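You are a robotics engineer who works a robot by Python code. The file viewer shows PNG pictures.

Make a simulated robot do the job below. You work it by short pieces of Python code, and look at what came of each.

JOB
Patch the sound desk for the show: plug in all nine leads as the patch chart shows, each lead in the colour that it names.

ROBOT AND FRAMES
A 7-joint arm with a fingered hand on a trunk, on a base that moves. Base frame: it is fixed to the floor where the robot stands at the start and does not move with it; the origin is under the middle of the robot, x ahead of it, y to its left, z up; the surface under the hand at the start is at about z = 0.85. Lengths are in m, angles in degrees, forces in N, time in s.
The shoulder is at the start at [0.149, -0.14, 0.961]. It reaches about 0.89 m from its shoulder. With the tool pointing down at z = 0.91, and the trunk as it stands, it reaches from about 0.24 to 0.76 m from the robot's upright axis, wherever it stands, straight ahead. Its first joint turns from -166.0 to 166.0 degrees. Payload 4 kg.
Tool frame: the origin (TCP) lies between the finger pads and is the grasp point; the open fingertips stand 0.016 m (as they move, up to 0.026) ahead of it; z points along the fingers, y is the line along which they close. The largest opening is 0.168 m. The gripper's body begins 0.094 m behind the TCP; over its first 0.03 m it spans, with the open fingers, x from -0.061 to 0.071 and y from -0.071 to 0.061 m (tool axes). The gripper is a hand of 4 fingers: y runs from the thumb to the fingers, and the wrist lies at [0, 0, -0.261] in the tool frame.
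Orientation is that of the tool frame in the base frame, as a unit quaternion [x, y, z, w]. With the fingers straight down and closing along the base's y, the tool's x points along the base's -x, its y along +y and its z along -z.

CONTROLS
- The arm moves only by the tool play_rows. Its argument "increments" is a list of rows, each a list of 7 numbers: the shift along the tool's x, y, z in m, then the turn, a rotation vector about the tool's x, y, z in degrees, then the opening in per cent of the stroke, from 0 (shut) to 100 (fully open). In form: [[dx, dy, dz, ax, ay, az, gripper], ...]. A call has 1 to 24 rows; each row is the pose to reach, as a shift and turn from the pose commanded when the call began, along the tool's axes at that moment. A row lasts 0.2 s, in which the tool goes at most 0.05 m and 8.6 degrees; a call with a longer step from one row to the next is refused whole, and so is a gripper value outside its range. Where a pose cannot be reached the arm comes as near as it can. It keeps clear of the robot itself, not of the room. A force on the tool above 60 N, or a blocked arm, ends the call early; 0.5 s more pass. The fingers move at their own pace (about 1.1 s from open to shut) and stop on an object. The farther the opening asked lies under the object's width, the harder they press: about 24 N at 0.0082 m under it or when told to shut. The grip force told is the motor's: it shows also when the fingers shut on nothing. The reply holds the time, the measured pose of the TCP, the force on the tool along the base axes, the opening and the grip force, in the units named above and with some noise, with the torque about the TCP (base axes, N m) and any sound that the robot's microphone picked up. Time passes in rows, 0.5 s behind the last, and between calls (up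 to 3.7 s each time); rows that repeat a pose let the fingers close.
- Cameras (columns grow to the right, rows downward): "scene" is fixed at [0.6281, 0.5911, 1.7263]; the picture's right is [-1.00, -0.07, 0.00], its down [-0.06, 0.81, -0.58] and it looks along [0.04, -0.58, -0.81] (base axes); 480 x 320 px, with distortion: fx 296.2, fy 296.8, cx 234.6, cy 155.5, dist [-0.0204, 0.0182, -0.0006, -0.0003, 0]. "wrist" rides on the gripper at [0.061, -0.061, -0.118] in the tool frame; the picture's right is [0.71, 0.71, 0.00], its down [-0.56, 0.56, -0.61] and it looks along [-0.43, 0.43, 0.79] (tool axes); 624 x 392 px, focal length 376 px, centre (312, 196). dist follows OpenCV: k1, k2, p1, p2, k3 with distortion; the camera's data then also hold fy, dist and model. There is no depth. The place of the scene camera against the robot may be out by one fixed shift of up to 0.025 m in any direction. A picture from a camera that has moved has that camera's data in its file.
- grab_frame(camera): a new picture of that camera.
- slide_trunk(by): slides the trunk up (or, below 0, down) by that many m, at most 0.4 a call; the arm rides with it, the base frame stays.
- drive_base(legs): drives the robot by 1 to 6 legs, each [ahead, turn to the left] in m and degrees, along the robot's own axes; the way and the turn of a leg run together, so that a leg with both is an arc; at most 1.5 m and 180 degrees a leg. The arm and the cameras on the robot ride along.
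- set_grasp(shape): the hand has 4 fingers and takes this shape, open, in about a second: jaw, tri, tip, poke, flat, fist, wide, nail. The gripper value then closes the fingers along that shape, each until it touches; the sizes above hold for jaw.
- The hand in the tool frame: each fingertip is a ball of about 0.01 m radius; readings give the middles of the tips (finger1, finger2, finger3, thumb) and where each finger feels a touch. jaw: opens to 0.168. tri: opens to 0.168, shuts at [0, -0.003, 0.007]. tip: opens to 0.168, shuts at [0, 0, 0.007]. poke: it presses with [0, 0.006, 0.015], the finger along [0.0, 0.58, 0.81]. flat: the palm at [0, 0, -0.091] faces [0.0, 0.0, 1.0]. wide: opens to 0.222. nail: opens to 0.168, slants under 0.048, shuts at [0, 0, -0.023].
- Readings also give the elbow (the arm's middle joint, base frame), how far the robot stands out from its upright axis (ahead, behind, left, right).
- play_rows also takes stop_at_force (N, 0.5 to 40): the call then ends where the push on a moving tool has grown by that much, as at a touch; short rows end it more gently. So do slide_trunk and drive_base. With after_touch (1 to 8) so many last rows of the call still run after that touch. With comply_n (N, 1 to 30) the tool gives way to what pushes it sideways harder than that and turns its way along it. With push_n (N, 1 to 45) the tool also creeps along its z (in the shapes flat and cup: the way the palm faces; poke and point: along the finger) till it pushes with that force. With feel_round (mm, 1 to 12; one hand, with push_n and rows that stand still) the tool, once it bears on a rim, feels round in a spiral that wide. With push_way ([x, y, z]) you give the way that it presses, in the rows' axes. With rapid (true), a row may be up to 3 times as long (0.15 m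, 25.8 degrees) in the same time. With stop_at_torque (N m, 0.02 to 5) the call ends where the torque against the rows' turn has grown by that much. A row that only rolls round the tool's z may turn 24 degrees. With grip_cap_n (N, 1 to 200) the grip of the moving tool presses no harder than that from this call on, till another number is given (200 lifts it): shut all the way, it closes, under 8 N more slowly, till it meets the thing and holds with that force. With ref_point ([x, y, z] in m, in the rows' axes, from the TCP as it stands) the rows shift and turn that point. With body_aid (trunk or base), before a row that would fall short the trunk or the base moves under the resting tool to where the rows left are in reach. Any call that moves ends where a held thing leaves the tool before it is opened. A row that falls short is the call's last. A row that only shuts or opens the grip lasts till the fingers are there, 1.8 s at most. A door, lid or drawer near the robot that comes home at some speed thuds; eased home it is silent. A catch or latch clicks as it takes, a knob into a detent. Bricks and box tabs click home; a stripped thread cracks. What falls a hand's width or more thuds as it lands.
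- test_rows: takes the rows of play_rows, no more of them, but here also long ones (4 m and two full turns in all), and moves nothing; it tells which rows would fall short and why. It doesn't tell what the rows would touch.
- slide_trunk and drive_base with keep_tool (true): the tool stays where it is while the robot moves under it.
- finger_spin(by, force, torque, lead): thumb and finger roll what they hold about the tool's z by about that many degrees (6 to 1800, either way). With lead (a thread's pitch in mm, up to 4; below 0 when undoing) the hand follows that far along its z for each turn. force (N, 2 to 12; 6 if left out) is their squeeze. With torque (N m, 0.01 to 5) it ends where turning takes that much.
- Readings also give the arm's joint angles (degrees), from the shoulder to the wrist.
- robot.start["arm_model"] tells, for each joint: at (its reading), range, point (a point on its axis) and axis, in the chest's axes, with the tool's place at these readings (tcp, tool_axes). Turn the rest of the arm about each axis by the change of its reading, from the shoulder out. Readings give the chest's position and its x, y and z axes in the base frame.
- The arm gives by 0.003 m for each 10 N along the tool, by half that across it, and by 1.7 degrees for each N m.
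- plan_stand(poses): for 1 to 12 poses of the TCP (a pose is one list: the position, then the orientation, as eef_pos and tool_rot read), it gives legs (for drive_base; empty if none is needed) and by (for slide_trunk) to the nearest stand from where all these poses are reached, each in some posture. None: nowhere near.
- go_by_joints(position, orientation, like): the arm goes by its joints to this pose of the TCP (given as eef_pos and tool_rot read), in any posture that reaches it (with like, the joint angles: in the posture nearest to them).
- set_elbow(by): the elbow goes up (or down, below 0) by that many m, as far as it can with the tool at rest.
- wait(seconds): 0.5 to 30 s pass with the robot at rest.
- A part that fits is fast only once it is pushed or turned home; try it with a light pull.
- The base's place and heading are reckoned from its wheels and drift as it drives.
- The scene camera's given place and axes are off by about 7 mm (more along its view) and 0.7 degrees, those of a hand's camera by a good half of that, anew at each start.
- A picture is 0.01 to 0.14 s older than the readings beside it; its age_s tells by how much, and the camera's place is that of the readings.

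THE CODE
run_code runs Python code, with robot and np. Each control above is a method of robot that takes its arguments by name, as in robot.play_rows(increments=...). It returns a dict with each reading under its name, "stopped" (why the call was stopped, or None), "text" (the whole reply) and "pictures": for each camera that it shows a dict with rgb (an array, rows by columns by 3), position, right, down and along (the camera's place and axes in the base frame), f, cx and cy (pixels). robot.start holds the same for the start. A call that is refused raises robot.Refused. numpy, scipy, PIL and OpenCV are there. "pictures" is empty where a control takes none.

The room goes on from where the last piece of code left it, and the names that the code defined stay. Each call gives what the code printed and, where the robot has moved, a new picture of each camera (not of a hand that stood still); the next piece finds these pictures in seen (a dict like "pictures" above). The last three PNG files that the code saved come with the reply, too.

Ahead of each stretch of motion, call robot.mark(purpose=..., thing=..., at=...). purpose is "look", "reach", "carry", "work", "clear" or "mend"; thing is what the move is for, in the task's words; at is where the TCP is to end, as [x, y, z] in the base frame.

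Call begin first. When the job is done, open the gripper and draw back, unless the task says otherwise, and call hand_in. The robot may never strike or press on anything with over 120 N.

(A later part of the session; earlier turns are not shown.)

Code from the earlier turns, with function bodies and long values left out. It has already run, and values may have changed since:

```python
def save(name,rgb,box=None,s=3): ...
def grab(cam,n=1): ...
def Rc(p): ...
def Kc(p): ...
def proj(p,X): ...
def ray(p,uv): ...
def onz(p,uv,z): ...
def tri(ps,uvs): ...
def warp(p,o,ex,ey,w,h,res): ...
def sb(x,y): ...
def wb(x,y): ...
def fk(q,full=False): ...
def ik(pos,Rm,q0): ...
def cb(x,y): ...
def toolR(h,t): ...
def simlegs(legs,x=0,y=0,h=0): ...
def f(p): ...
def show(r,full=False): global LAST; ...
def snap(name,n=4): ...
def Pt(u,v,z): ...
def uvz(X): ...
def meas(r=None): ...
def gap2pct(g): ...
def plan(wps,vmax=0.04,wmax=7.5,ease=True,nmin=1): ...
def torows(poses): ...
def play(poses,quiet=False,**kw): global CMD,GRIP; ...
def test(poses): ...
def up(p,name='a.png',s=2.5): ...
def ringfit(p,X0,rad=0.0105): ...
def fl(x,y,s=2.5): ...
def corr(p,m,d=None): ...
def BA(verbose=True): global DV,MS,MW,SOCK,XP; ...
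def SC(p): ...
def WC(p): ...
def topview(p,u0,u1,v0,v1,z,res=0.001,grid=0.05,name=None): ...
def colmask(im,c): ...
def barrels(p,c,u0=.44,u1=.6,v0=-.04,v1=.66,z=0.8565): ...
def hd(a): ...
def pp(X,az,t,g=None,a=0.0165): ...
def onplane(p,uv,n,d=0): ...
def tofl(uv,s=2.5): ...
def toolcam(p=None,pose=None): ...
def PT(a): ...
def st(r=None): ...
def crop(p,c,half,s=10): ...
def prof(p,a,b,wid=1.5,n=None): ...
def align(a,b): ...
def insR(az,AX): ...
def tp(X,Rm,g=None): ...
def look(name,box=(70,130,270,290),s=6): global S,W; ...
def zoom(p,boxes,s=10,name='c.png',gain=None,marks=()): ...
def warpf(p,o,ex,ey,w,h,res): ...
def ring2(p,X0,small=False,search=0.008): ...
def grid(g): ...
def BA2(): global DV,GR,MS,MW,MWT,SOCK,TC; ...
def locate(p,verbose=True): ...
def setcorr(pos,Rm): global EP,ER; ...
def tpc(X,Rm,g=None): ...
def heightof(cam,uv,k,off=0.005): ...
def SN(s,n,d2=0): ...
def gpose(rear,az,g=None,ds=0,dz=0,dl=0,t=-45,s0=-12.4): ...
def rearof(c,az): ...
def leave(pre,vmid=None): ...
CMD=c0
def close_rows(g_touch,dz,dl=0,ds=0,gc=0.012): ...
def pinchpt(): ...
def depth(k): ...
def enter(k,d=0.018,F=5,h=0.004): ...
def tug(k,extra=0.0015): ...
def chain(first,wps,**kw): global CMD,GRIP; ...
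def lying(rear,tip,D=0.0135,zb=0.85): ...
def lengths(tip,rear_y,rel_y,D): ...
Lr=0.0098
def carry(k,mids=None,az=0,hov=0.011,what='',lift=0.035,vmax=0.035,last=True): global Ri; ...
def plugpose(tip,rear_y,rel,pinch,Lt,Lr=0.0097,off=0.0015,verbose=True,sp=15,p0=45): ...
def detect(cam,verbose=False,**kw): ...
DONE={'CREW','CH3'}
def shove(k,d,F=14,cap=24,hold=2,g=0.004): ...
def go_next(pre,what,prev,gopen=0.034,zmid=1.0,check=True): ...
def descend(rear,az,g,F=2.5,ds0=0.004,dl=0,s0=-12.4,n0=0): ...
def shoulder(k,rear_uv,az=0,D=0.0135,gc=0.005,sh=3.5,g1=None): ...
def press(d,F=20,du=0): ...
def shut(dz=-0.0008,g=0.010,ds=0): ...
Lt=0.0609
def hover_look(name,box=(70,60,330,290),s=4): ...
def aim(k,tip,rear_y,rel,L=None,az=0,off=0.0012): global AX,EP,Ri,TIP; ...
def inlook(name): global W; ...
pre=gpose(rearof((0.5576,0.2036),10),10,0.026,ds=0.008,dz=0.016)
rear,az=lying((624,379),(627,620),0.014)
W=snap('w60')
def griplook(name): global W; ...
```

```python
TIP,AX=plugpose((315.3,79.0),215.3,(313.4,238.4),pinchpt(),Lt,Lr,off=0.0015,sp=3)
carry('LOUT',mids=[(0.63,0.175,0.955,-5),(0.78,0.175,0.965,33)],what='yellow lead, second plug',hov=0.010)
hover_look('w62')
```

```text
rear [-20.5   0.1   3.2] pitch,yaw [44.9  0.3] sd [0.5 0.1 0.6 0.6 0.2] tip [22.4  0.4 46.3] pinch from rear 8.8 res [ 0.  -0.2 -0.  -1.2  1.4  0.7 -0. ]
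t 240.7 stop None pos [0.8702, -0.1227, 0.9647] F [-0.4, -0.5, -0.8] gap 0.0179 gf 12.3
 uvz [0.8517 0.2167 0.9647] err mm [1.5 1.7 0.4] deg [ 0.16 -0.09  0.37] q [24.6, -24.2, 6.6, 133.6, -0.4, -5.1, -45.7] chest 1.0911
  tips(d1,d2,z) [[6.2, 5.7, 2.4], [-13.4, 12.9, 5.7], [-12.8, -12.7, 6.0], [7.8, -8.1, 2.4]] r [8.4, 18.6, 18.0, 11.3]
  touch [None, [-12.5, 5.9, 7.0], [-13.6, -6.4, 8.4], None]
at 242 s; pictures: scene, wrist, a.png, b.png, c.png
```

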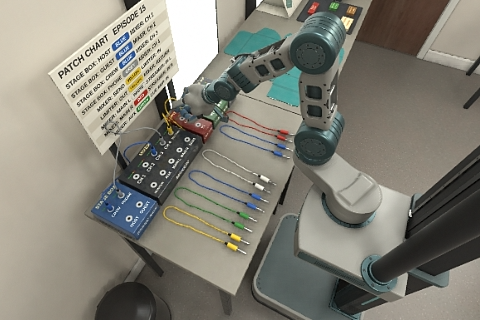

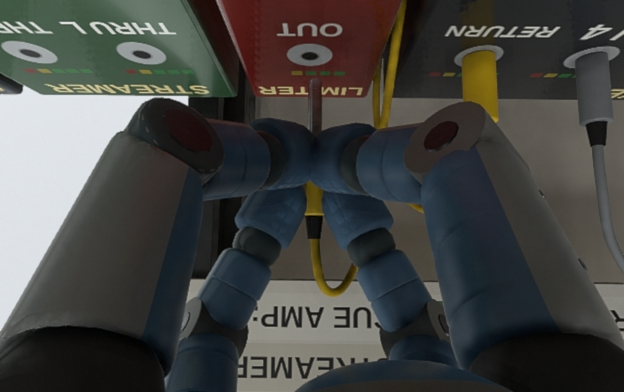

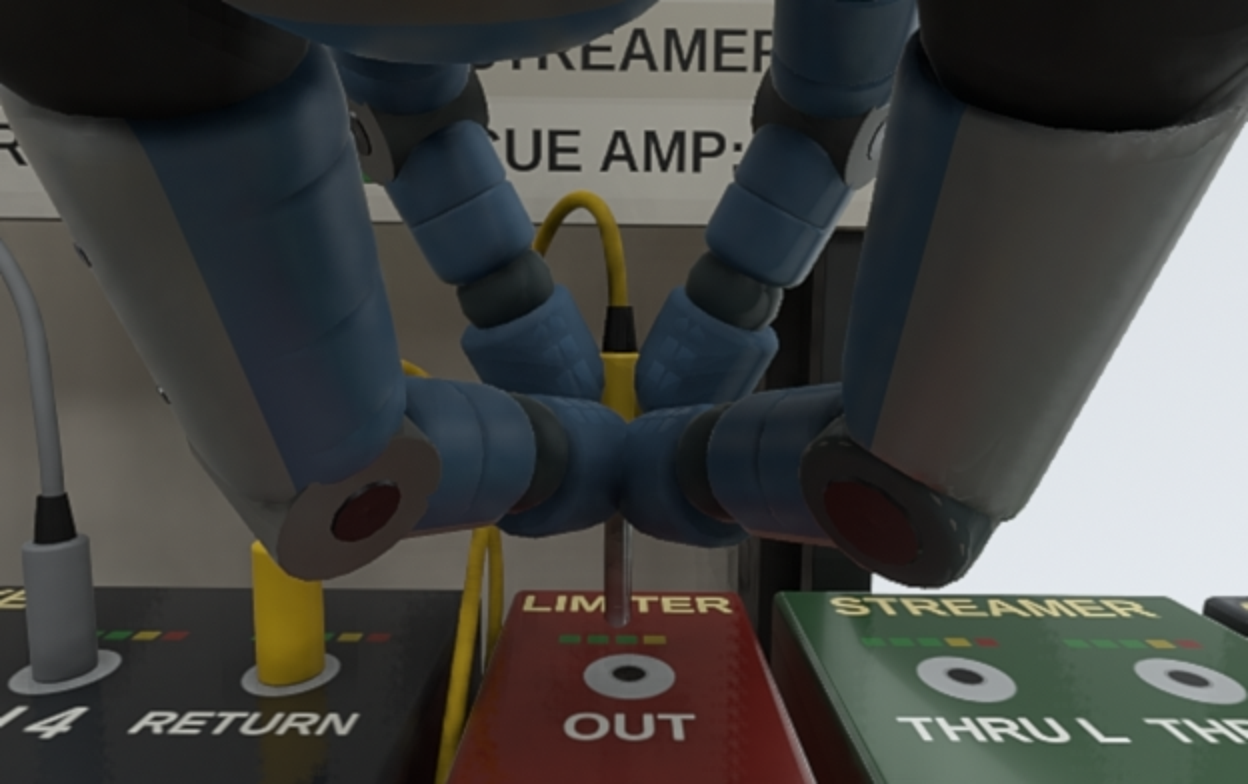

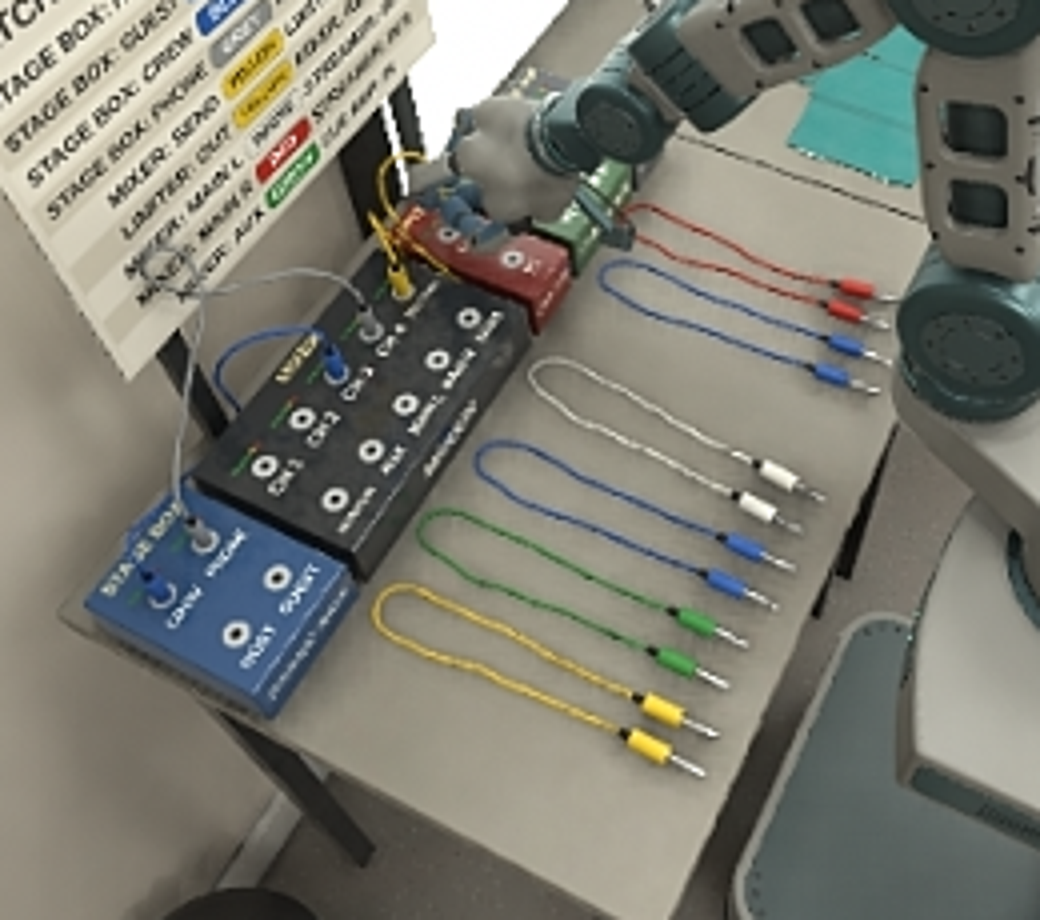

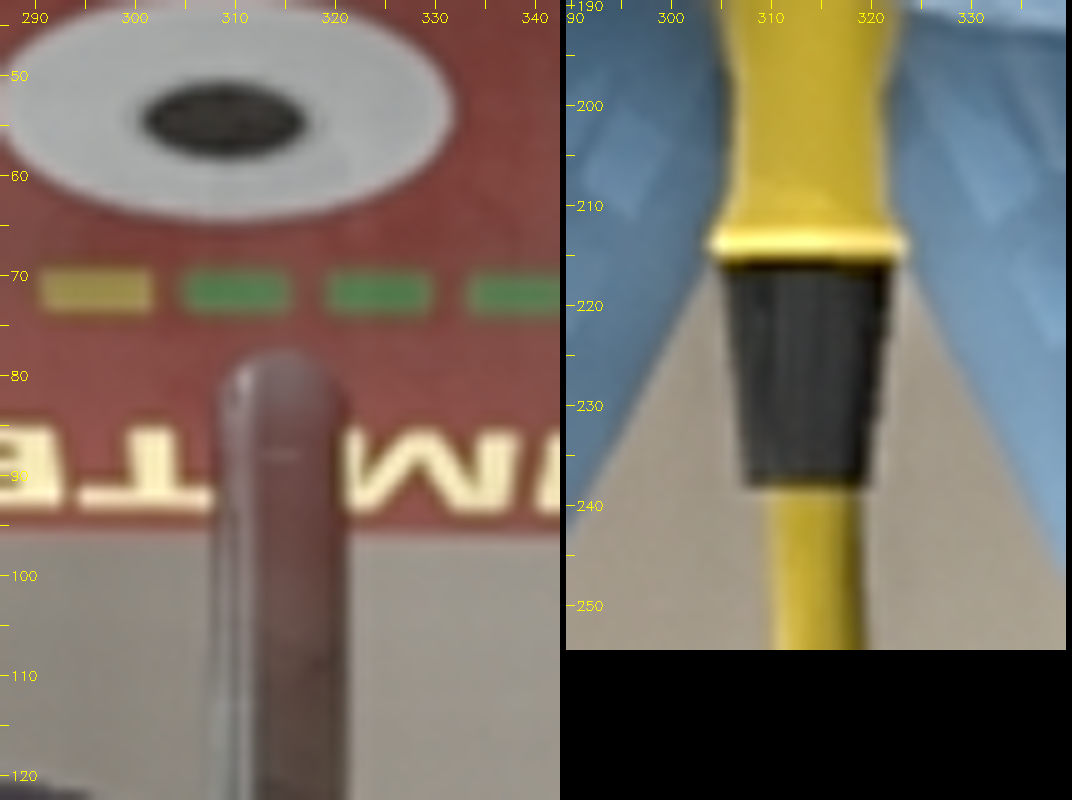

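```python
aim('LOUT',(314.7,77.3),215.3,(313.6,238.2)); enter('LOUT',d=0.013,F=5); inlook('w63')
```

```text
rear [-20.3   0.1   3.1] pitch,yaw [46.1  0.1] sd [0.5 0.1 0.6 0.7 0.2] tip [23.6  0.2 45.3] pinch from rear 8.4 res [ 0.  -0.2 -0.  -1.2  1.5  0.7  0.1]
 seen ['LOUT', 'SOL', 'SOR'] d [ 0.76  0.16 -0.43  0.04 -0.01  0.02] res 0.06 true-CMD mm [0.8 2.8 1.3] deg [ 0.11 -0.06  0.42]
tip-socket [-0.7  2.7 11.2] axis [-0.0213 -0.0031 -0.9998]
t 243.5 stop None pos [0.8671, -0.1239, 0.9414] F [0.9, -0.2, 3.9] gap 0.0179 gf 11.9
 uvz [0.8493 0.2144 0.9414] err mm [-0.5  0.9  1.6] deg [-0.19 -0.04  0.55] q [24.6, -24.1, 10.7, 136.0, -0.1, -12.8, -45.5] chest 1.0912
  tips(d1,d2,z) [[6.2, 5.7, 2.4], [-13.4, 12.9, 5.7], [-12.8, -12.7, 6.0], [7.8, -8.1, 2.4]] r [8.4, 18.6, 18.0, 11.3]
  touch [None, [-13.7, 6.1, 6.9], [-13.4, -6.8, 7.6], None]
depth 12.6
at 244 s; pictures: scene, wrist, c.png
```

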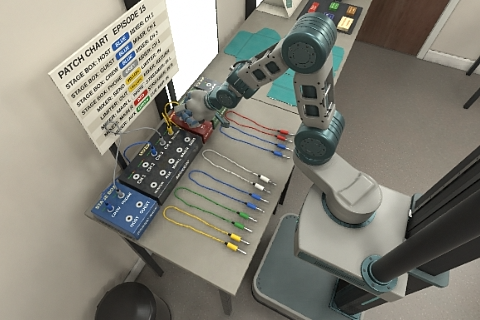

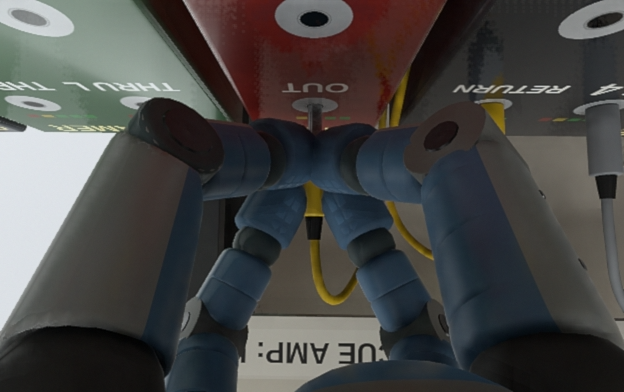

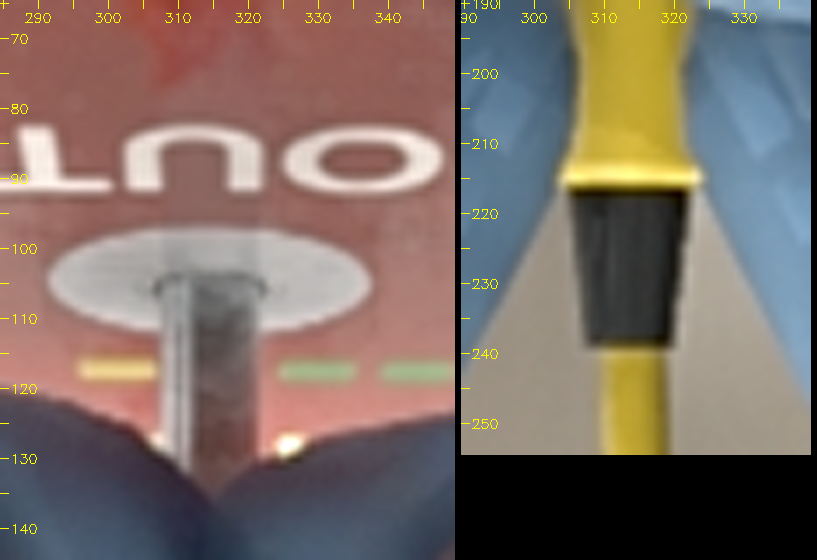

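```python
shove('LOUT',0.026,F=18,hold=1)
```

```text
t 252.9 stop None pos [0.8667, -0.1244, 0.922] F [-3.6, 1.1, 16.2] gap 0.017 gf 23.9
 uvz [0.8491 0.2138 0.922 ] err mm [-0.7  0.3  8.2] deg [-0.56 -0.83  0.26] q [24.6, -24.1, 14.9, 137.1, 0.0, -19.1, -45.4] chest 1.0905
  tips(d1,d2,z) [[5.2, 5.3, 1.9], [-10.7, 11.1, 4.9], [-9.3, -9.6, 5.3], [6.6, -6.8, 2.3]] r [7.4, 15.4, 13.4, 9.5]
  touch [None, [-13.2, 6.8, 13.7], [-14.3, -6.4, 14.1], None]
   heard snap
depth 31.8
at 253 s; pictures: scene, wrist
```

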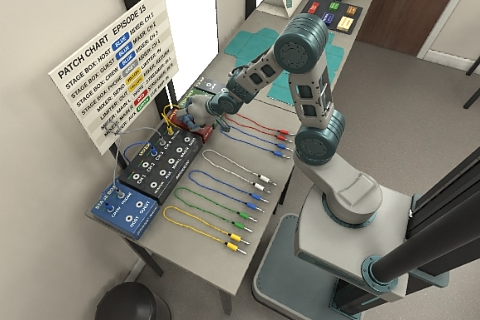

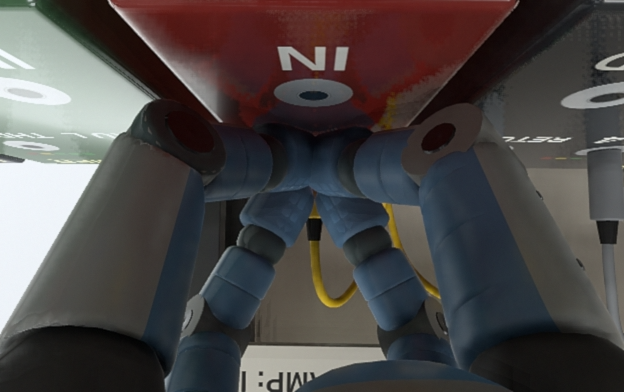

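```python
tug('LOUT',0.004); DONE.add('LOUT')
S=grab('scene',8)
print(barrels(SC(S),'blue',u1=.7))
topview(SC(S),0.42,0.78,0.0,0.62,.857,0.0006,0.05,name='a.png')
import inspect
```

```text
t 253.6 stop None pos [0.8656, -0.1233, 0.9238] F [-1.4, 2.3, -10.4] gap 0.017 gf 23.7
 uvz [0.8476 0.2144 0.9238] err mm [-2.1  0.9 -2.5] deg [0.15 0.65 0.5 ] q [24.6, -24.0, 13.7, 136.3, -0.2, -15.5, -45.7] chest 1.0902
  tips(d1,d2,z) [[5.2, 5.3, 1.9], [-10.7, 11.1, 4.9], [-9.3, -9.6, 5.3], [8.0, -7.1, 2.9]] r [7.4, 15.4, 13.4, 10.7]
  touch [None, [-13.2, 6.2, 13.9], [-13.5, -5.9, 13.9], None]
depth 30.5
[([0.5006, 0.3946], 0.3, [27.4, 13.0]), ([0.5002, 0.359], -1.3, [27.3, 13.1]), ([0.5016, 0.1692], 2.2, [25.5, 14.2]), ([0.5029, 0.1336], -1.3, [26.5, 14.2])]
at 254 s; pictures: scene, wrist, a.png
```

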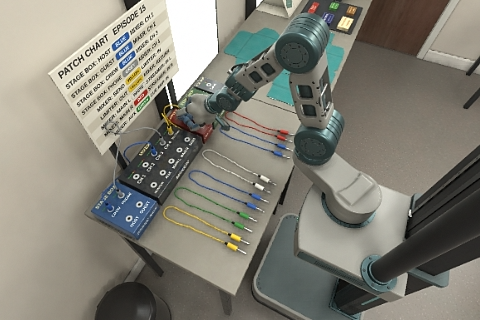

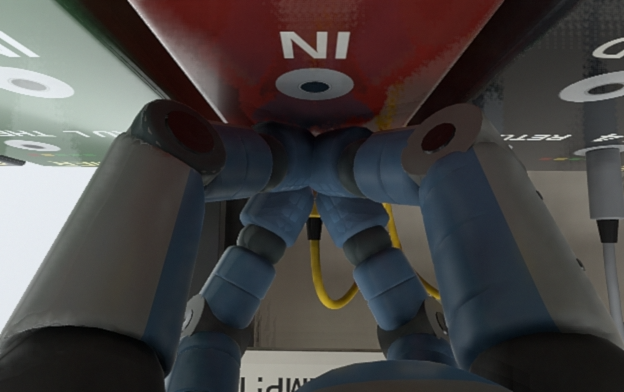

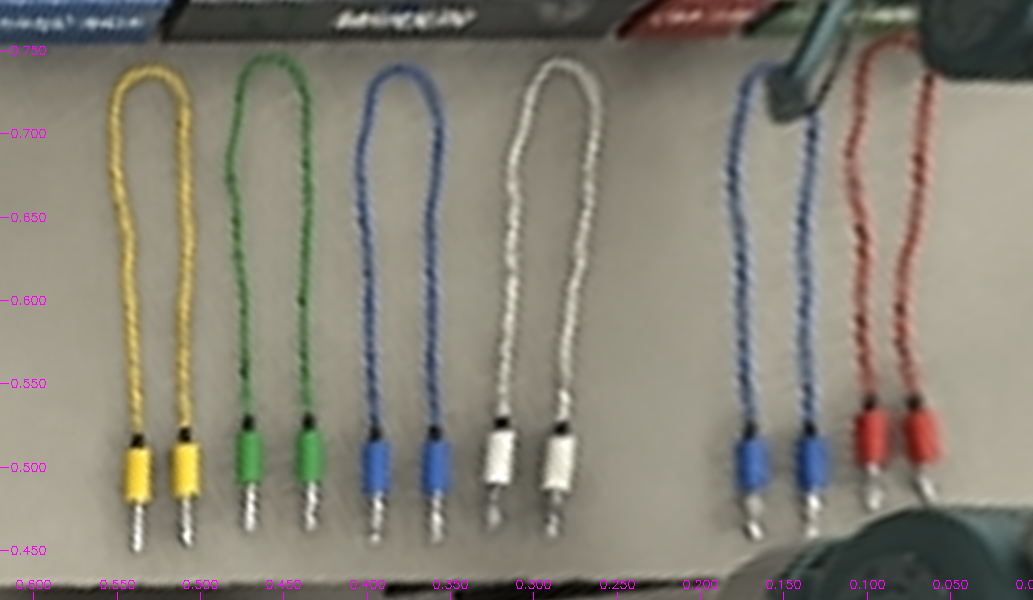

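```python
pre=gpose(rearof((0.5006,0.3946),0),0,0.025,ds=0.008,dz=0.016)
go_next(pre,'first plug of the second blue lead','LIMITER OUT'); look('w64',(70,60,330,290),4)
```

```text
t 261.7 stop None pos [0.6216, 0.1703, 0.8948] F [-0.1, 0.2, 0.0] gap 0.0256 gf 0.0
 uvz [0.5105 0.3934 0.8948] err mm [-0.9 -1.2  1.2] deg [-0.2   0.11  0.25] q [-2.0, -11.4, 26.1, 126.8, -26.7, 69.5, -10.4] chest 1.0905
  tips(d1,d2,z) [[15.8, 15.0, 7.1], [-15.1, 15.6, 6.4], [-15.2, -16.2, 7.7], [15.0, -16.0, 7.7]] r [21.8, 21.7, 22.2, 21.9]
at 262 s; pictures: scene, wrist, a.png, b.png
```

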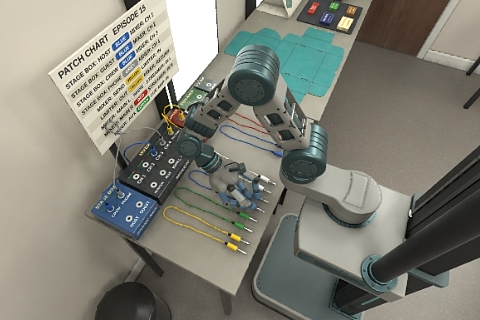

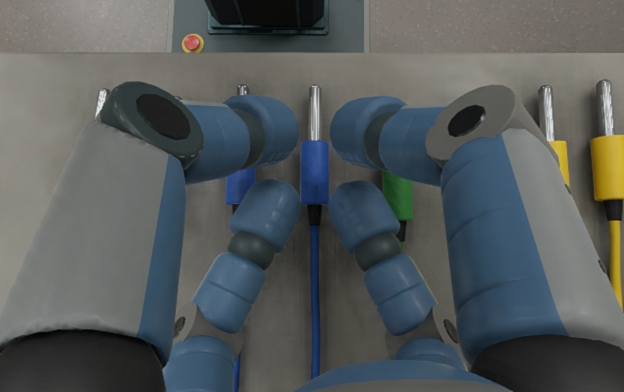

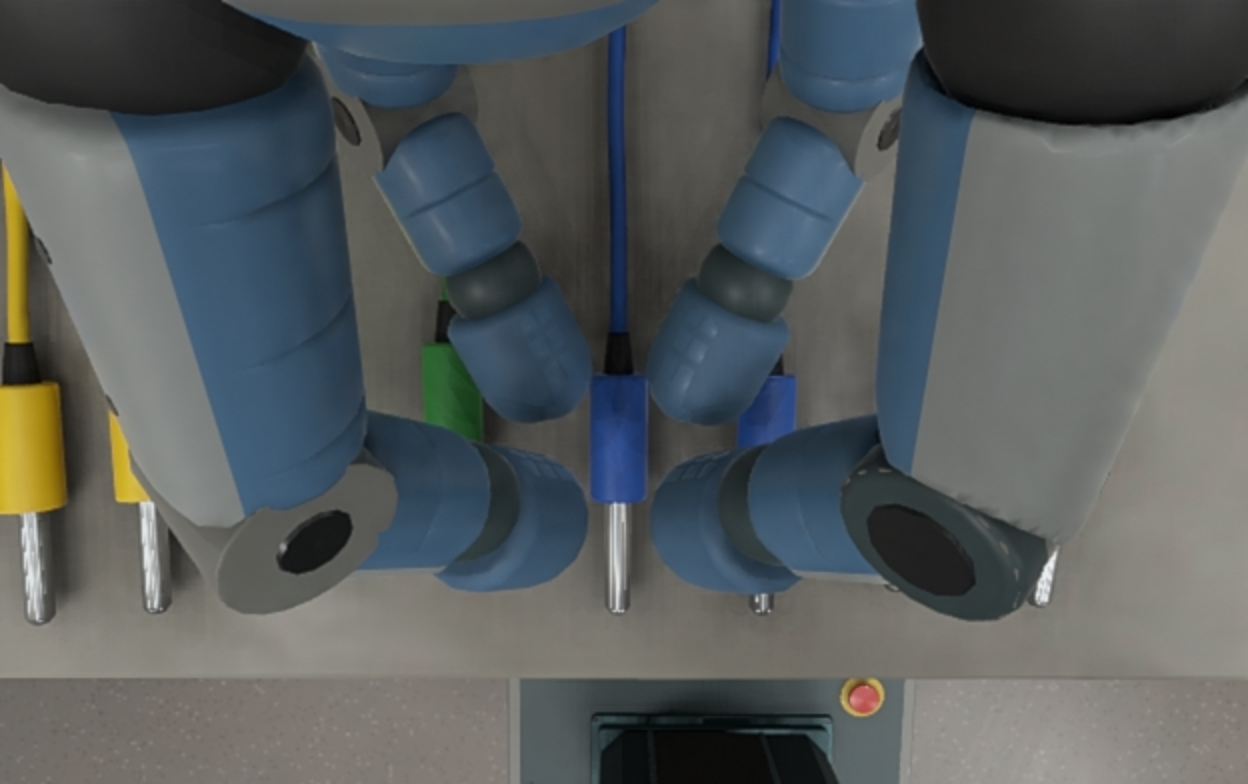

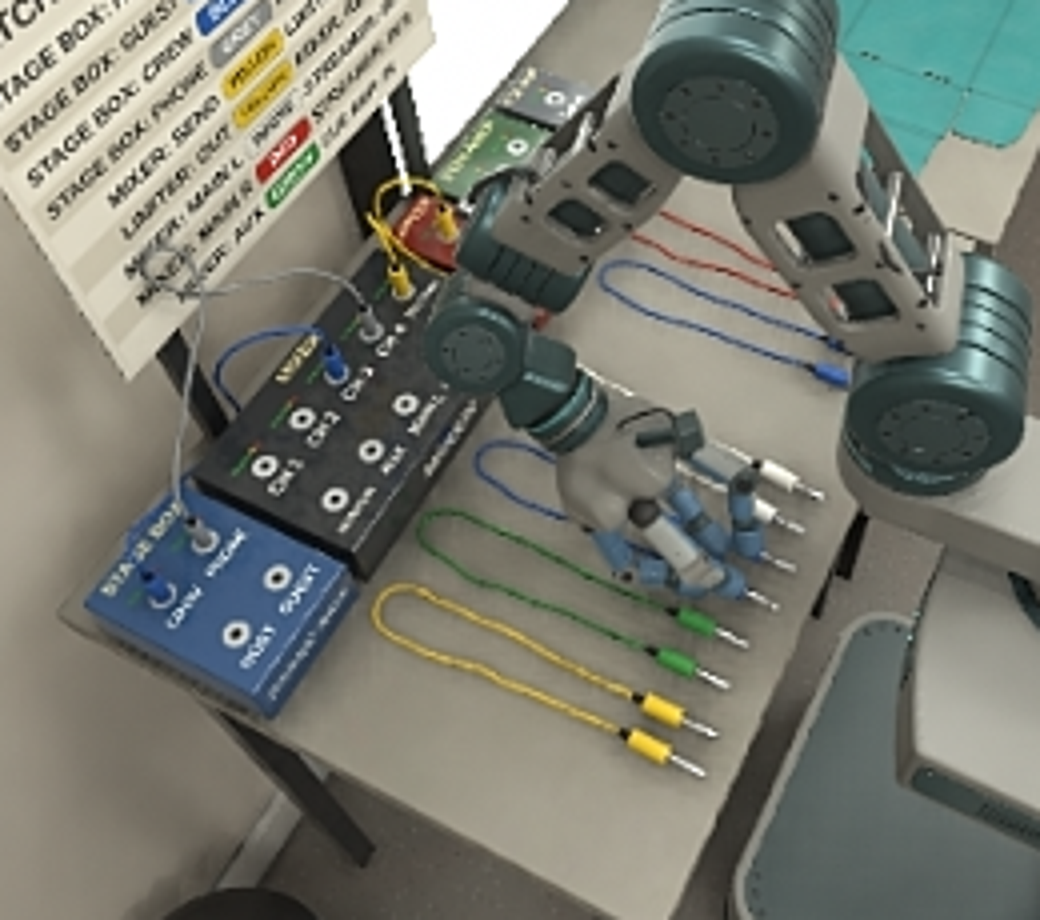

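```python
rear,az=lying((618.5,376),(617.5,613),0.0135)
descend(rear,az,0.025,ds0=0.002,s0=-13); griplook('w65')
```

```text
rear [0.5169 0.395 ] az 0.1 len 0.0599
t 263.6 stop stopped in row 7: the force on the tool changed by as much as was asked; the commanded pose now lies on the row's line, as far along as the tool got pos [0.6143, 0.1736, 0.8764] F [0.0, -0.5, 1.3] gap 0.0256 gf 0.0
stopped in row 7: the force on the tool changed by as much as was asked; the commanded pose now lies on the row's line, as far along as the tool got
 uvz [0.5025 0.3937 0.8764] err mm [0. 0. 0.] deg [0. 0. 0.] q [-1.4, -13.1, 28.5, 128.4, -24.2, 65.3, -12.5] chest 1.0905
  tips(d1,d2,z) [[15.8, 15.0, 7.1], [-15.0, 15.3, 7.3], [-15.6, -15.8, 6.9], [15.0, -16.0, 7.7]] r [21.8, 21.4, 22.2, 21.9]
  touch [None, [-18.3, 9.3, 14.3], [-18.5, -8.4, 12.5], None]
   stopped in row 7 the force on the tool changed by as much as was asked; the commanded pose now lies on the row's line, as far along as the tool got
at 264 s; pictures: scene, wrist, c.png
```

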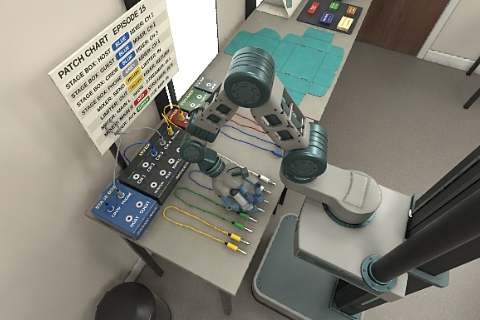

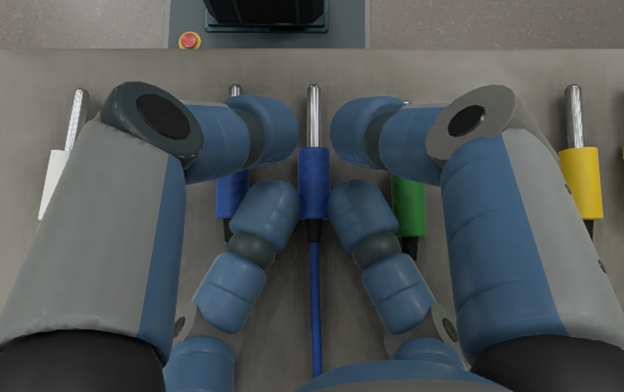

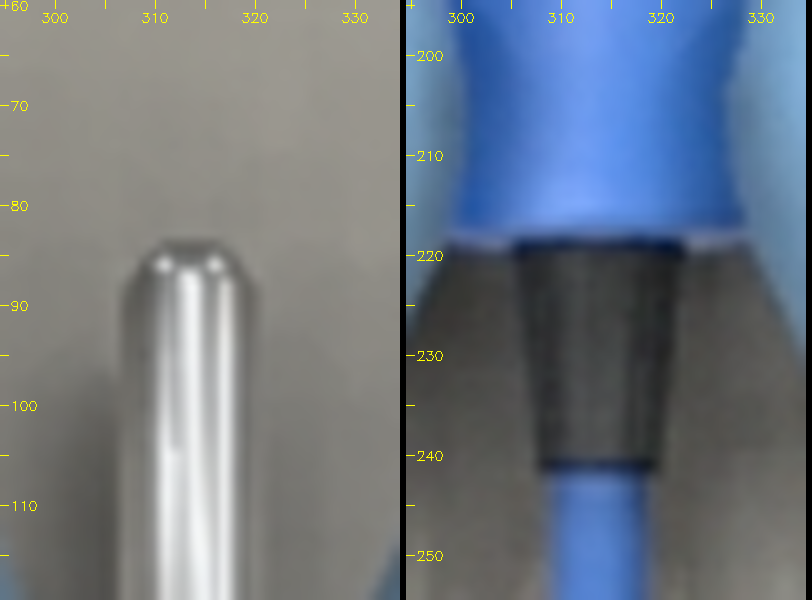

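```python
shut(); griplook('w66')
```

```text
t 269.4 stop None pos [0.6152, 0.1733, 0.8762] F [-0.6, -0.3, -0.1] gap 0.0199 gf 11.8
 uvz [0.5034 0.3938 0.8762] err mm [0.9 0.1 0.6] deg [0. 0. 0.] q [-1.4, -13.1, 28.6, 128.4, -24.2, 65.2, -12.5] chest 1.0905
  tips(d1,d2,z) [[5.7, 5.8, 2.4], [-12.7, 12.4, 4.6], [-11.4, -12.8, 6.0], [7.8, -7.7, 3.2]] r [8.1, 17.7, 17.1, 11.0]
  touch [None, [-14.4, 7.4, 7.6], [-14.1, -6.2, 7.1], None]
   mean force [0.07, 0.3, -0.49]
at 270 s; pictures: scene, wrist, c.png
```

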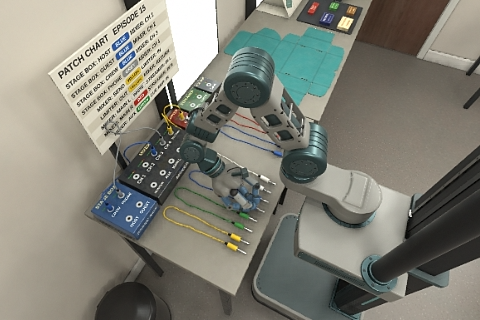

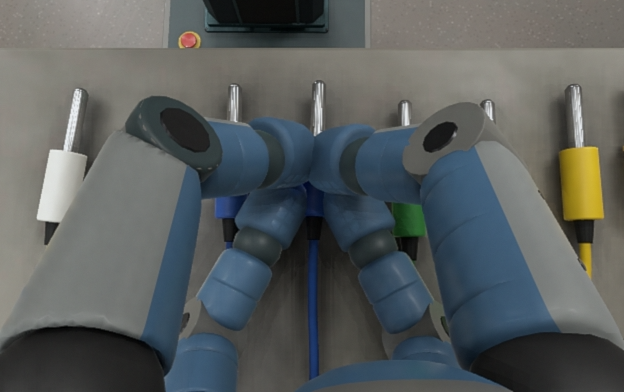

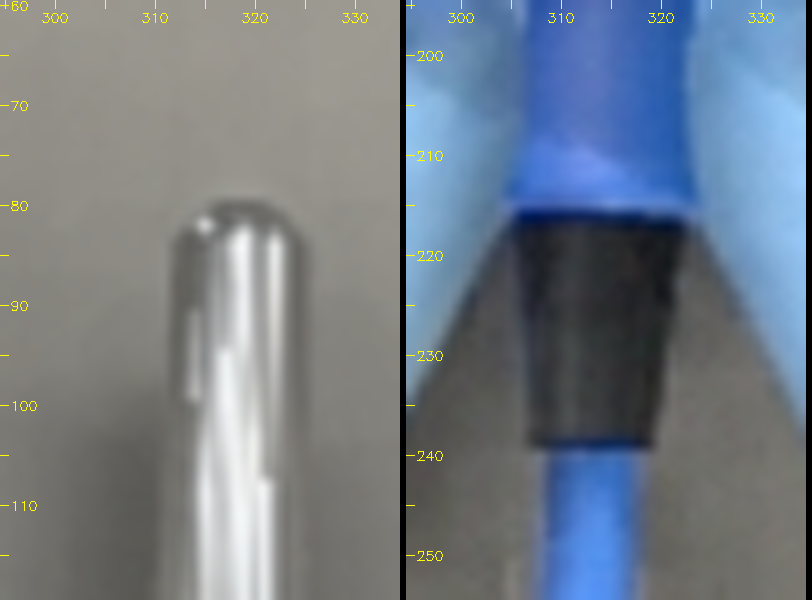

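```python
TIP,AX=plugpose((318.6,79.4),216,(313,238.8),pinchpt(),Lt,Lr,off=0.0015,sp=3)
carry('CH1',what='first plug of the second blue lead',hov=0.010); hover_look('w67')
```

```text
rear [-21.    0.1   3.4] pitch,yaw [45.4  1.7] sd [0.5 0.1 0.6 0.6 0.2] tip [22.3  1.9 46.2] pinch from rear 7.6 res [ 0.  -0.2 -0.  -1.3  1.5  0.7  0.1]
t 275.3 stop None pos [0.9689, 0.1332, 0.9641] F [-0.5, -0.1, 0.0] gap 0.0198 gf 12.1
 uvz [0.8459 0.4909 0.9641] err mm [-1.2  1.2  0.1] deg [ 0.44  0.04 -0.17] q [-13.1, -26.9, 14.7, 124.8, 28.2, 3.0, -16.6] chest 1.0905
  tips(d1,d2,z) [[5.7, 5.8, 2.4], [-12.7, 12.4, 4.6], [-11.4, -12.8, 6.0], [7.8, -7.7, 3.2]] r [8.1, 17.7, 17.1, 11.0]
  touch [None, [-14.6, 6.4, 6.9], [-14.8, -5.9, 6.2], None]
at 276 s; pictures: scene, wrist, a.png, b.png, c.png
```

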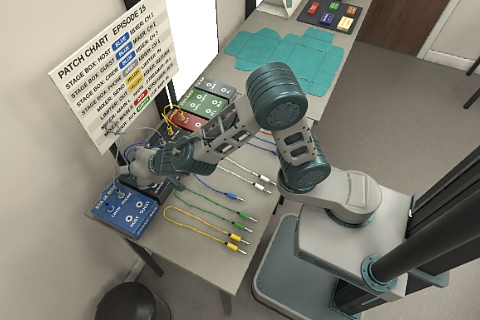

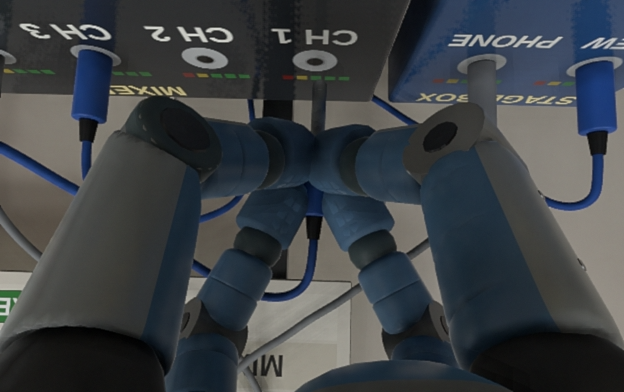

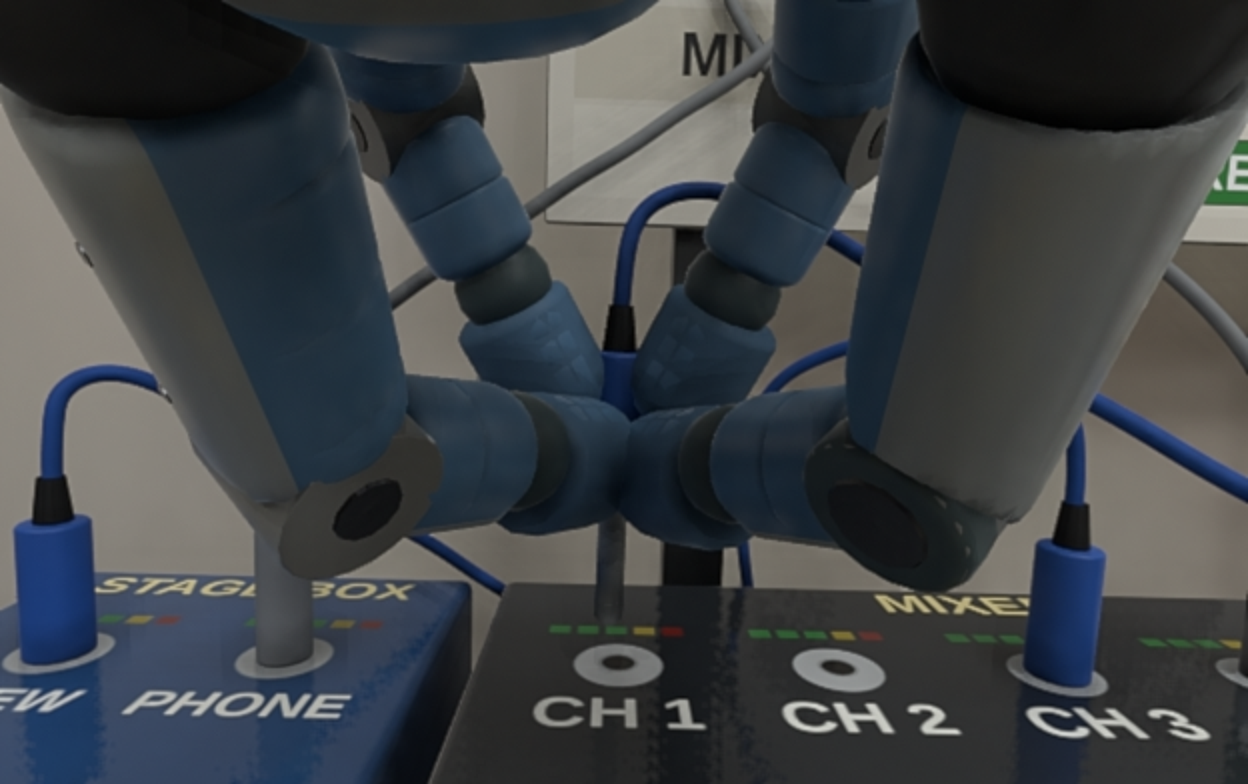

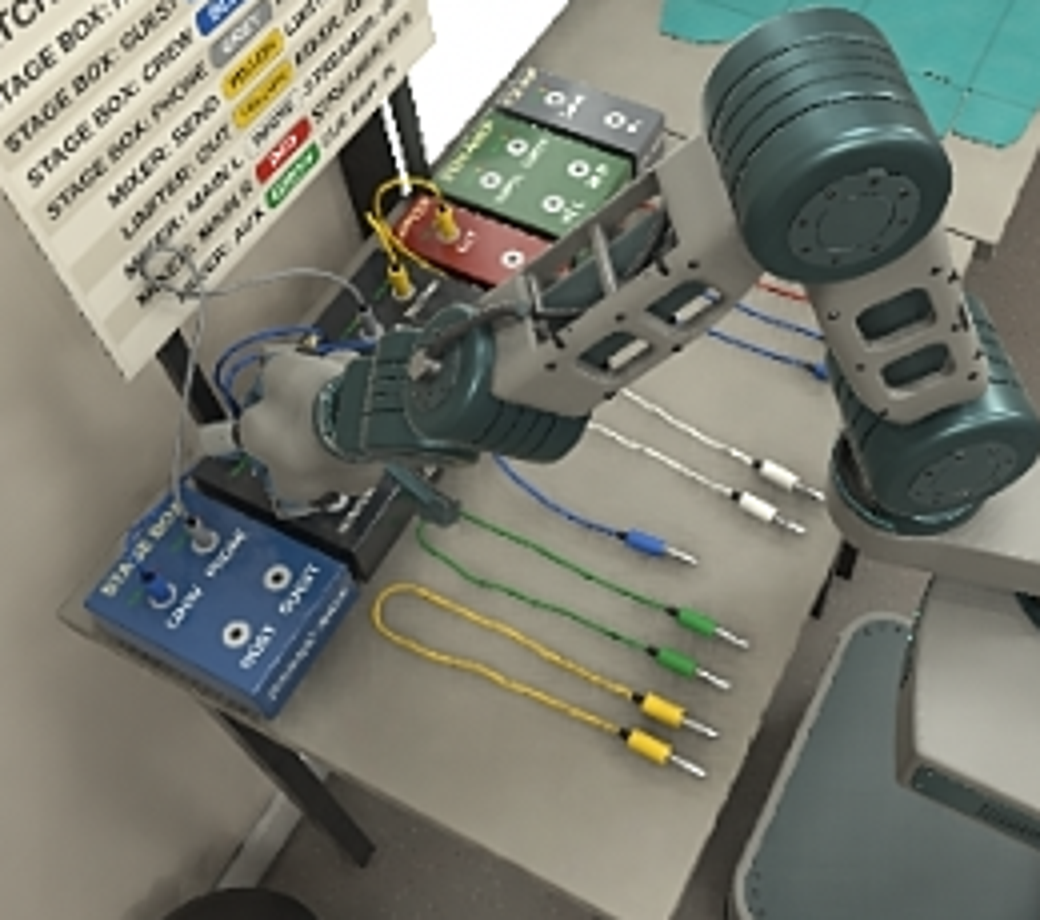

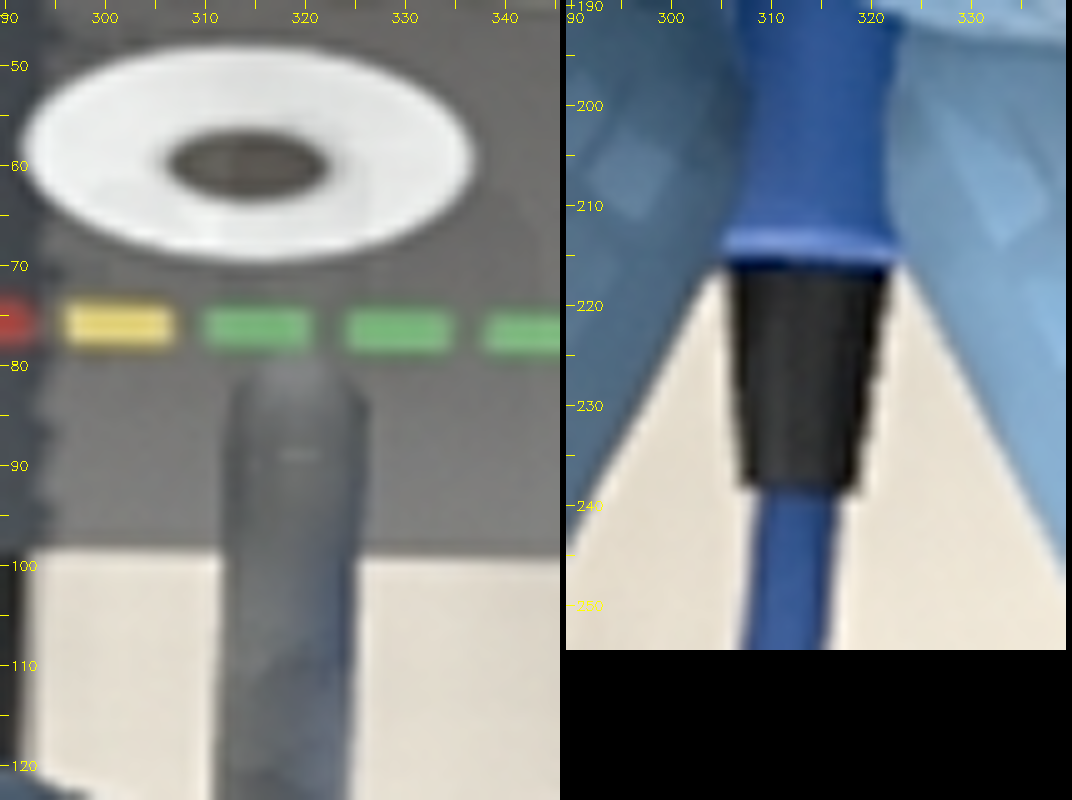

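```python
aim('CH1',(319.3,78.9),215.5,(312.8,238.3)); enter('CH1',d=0.013,F=5); inlook('w68')
```

```text
rear [-20.6   0.1   3.2] pitch,yaw [45.1  2. ] sd [0.5 0.1 0.6 0.6 0.2] tip [22.6  2.2 46.1] pinch from rear 6.5 res [ 0.  -0.2 -0.  -1.5  1.7  0.8  0. ]
 seen ['CH1', 'CH2'] d [ 1.05  0.1   0.18  0.03 -0.04  0.02] res 0.01 true-CMD mm [-1.9  1.9  0.1] deg [ 0.3  -0.09 -0.1 ]
tip-socket [-2.1  2.5 10. ] axis [ 0.0049  0.011  -0.9999]
t 278.5 stop stopped in row 8: the force on the tool changed by as much as was asked; the commanded pose now lies on the row's line, as far along as the tool got pos [0.9727, 0.1304, 0.9439] F [-1.2, -0.2, 0.9] gap 0.0198 gf 11.9
stopped in row 8: the force on the tool changed by as much as was asked; the commanded pose now lies on the row's line, as far along as the tool got
 uvz [0.8505 0.4897 0.9439] err mm [0. 0. 0.] deg [0. 0. 0.] q [-13.0, -26.5, 18.8, 124.3, 28.2, -0.1, -15.7] chest 1.0905
  tips(d1,d2,z) [[5.7, 5.8, 2.4], [-12.7, 12.4, 4.6], [-12.0, -11.7, 4.3], [7.8, -7.7, 3.2]] r [8.1, 17.7, 16.7, 11.0]
  touch [None, [-14.8, 6.3, 8.0], [-14.1, -5.1, 6.7], None]
   stopped in row 8 the force on the tool changed by as much as was asked; the commanded pose now lies on the row's line, as far along as the tool got
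depth 10.3
at 279 s; pictures: scene, wrist, c.png
```

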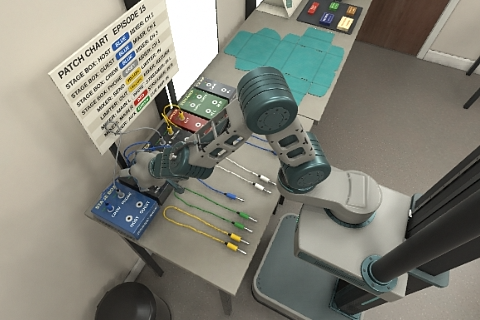

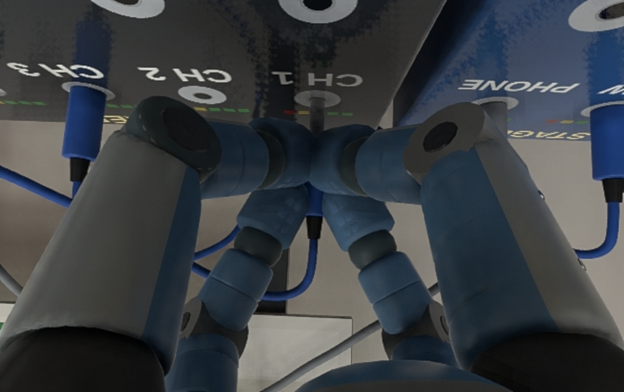

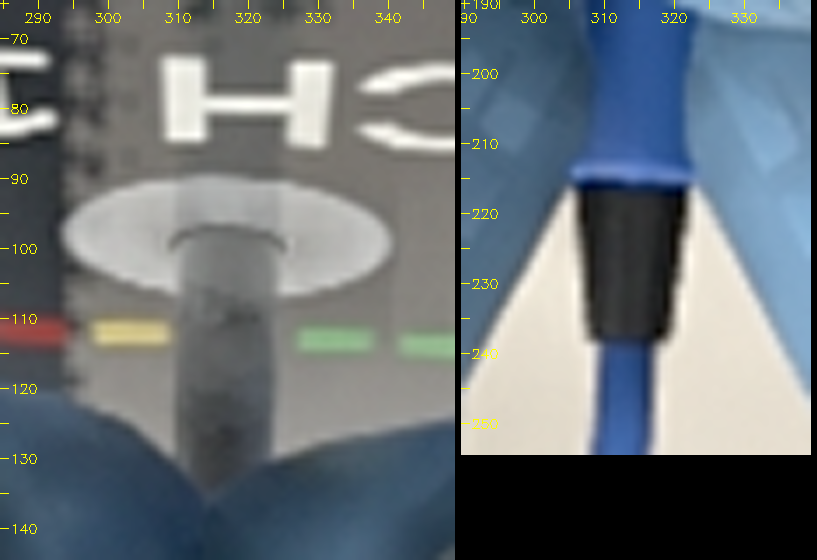

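```python
shove('CH1',0.028,F=18,hold=1)
```

```text
t 288.0 stop None pos [0.9715, 0.129, 0.9225] F [-4.2, 1.3, 15.3] gap 0.0191 gf 23.8
 uvz [0.8499 0.488  0.9225] err mm [-0.6 -1.8  6.6] deg [-0.26 -0.83  0.01] q [-13.2, -26.5, 22.6, 125.5, 28.8, -5.2, -13.0] chest 1.0908
  tips(d1,d2,z) [[3.7, 4.5, 0.9], [-12.0, 11.8, 5.5], [-10.5, -11.1, 4.9], [7.4, -6.6, 2.1]] r [5.8, 16.8, 15.3, 9.9]
  touch [None, [-12.9, 6.3, 6.4], [-13.0, -5.8, 7.1], None]
   heard snap
depth 31.4
at 288 s; pictures: scene, wrist
```

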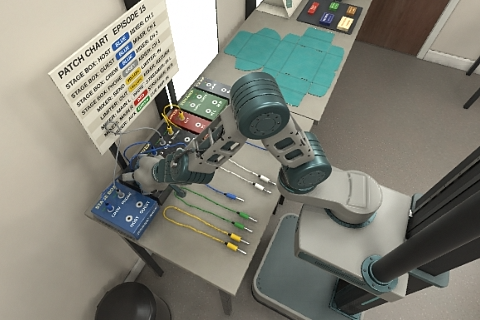

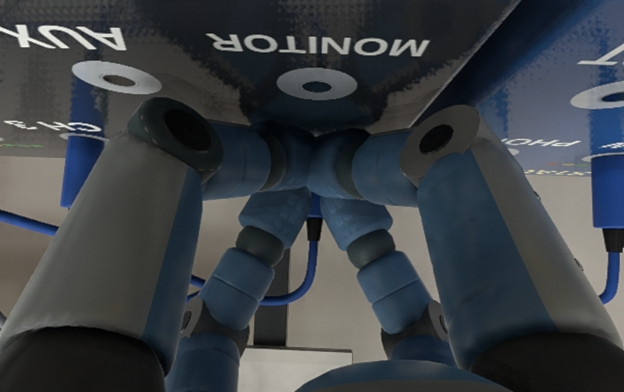

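```python
tug('CH1',0.004); DONE.add('CH1')
S=grab('scene',8)
print(barrels(SC(S),'blue',u1=.7))
topview(SC(S),0.42,0.78,0.2,0.62,.857,0.0005,0.05,name='a.png')
```

```text
t 288.7 stop None pos [0.9699, 0.1297, 0.9248] F [-1.5, 0.8, -4.7] gap 0.019 gf 24.1
 uvz [0.8481 0.488  0.9248] err mm [-2.3 -1.7 -2.2] deg [-0.07  0.34 -0.02] q [-13.0, -26.5, 21.4, 125.4, 28.1, -3.2, -14.1] chest 1.0906
  tips(d1,d2,z) [[3.7, 4.5, 0.9], [-12.0, 11.8, 5.5], [-10.7, -10.0, 4.3], [7.4, -6.6, 2.1]] r [5.8, 16.8, 14.6, 9.9]
  touch [None, [-13.2, 6.8, 7.1], [-12.5, -5.3, 9.3], None]
depth 29.5
[([0.5739, 0.3937], 3.2, [28.2, 12.0])]
at 289 s; pictures: scene, wrist, a.png
```

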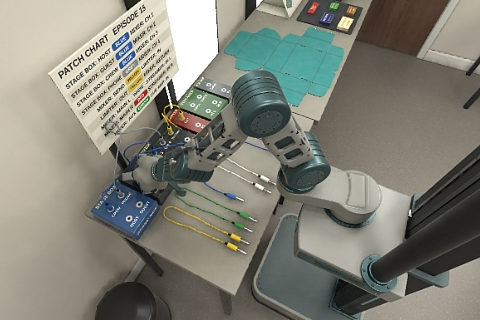

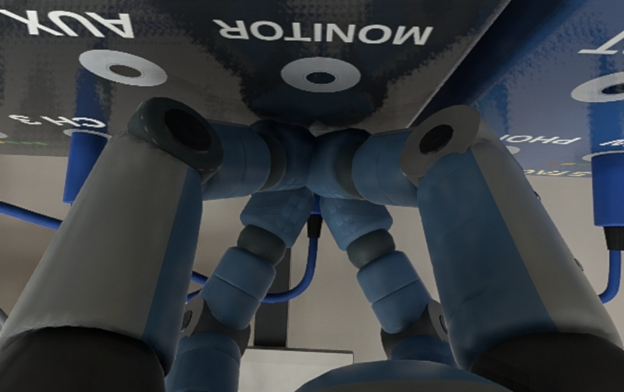

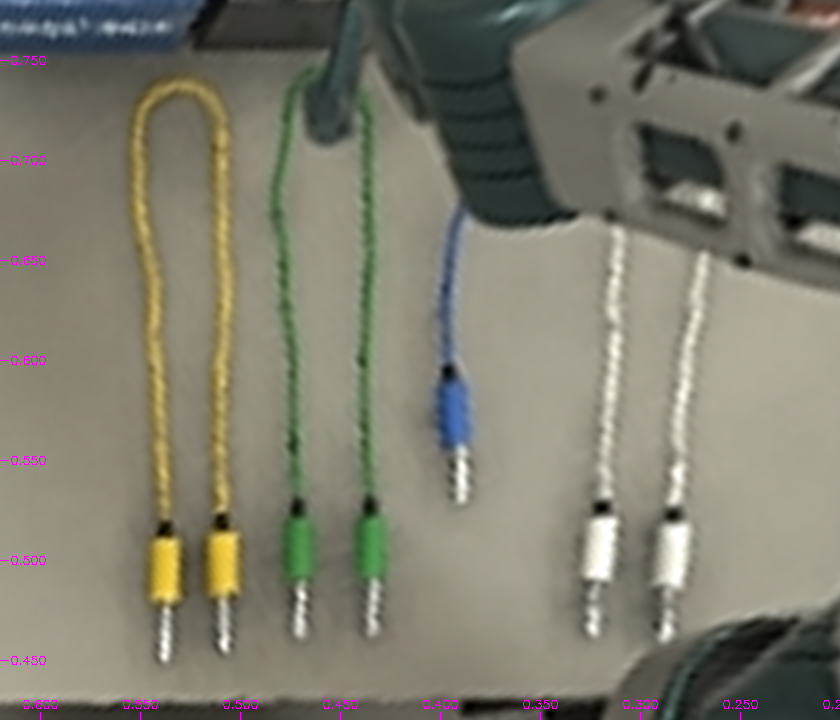

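```python
pre=gpose(rearof((0.5739,0.3937),5),5,0.025,ds=0.008,dz=0.016)
go_next(pre,'second plug of the second blue lead','MIXER CH 1'); look('w69',(70,60,330,290),4)
```

```text
t 297.6 stop None pos [0.6889, 0.143, 0.8931] F [0.1, 0.1, 0.3] gap 0.0251 gf 0.0
 uvz [0.5831 0.3937 0.8931] err mm [-1.5 -0.9 -0.5] deg [-0.05  0.15  0.43] q [-5.5, -6.1, 36.1, 108.0, -26.3, 79.8, -14.5] chest 1.091
  tips(d1,d2,z) [[16.0, 14.7, 7.1], [-15.6, 15.3, 7.0], [-14.4, -15.4, 6.9], [15.6, -16.1, 7.2]] r [21.7, 21.8, 21.1, 22.4]
at 298 s; pictures: scene, wrist, a.png, b.png
```

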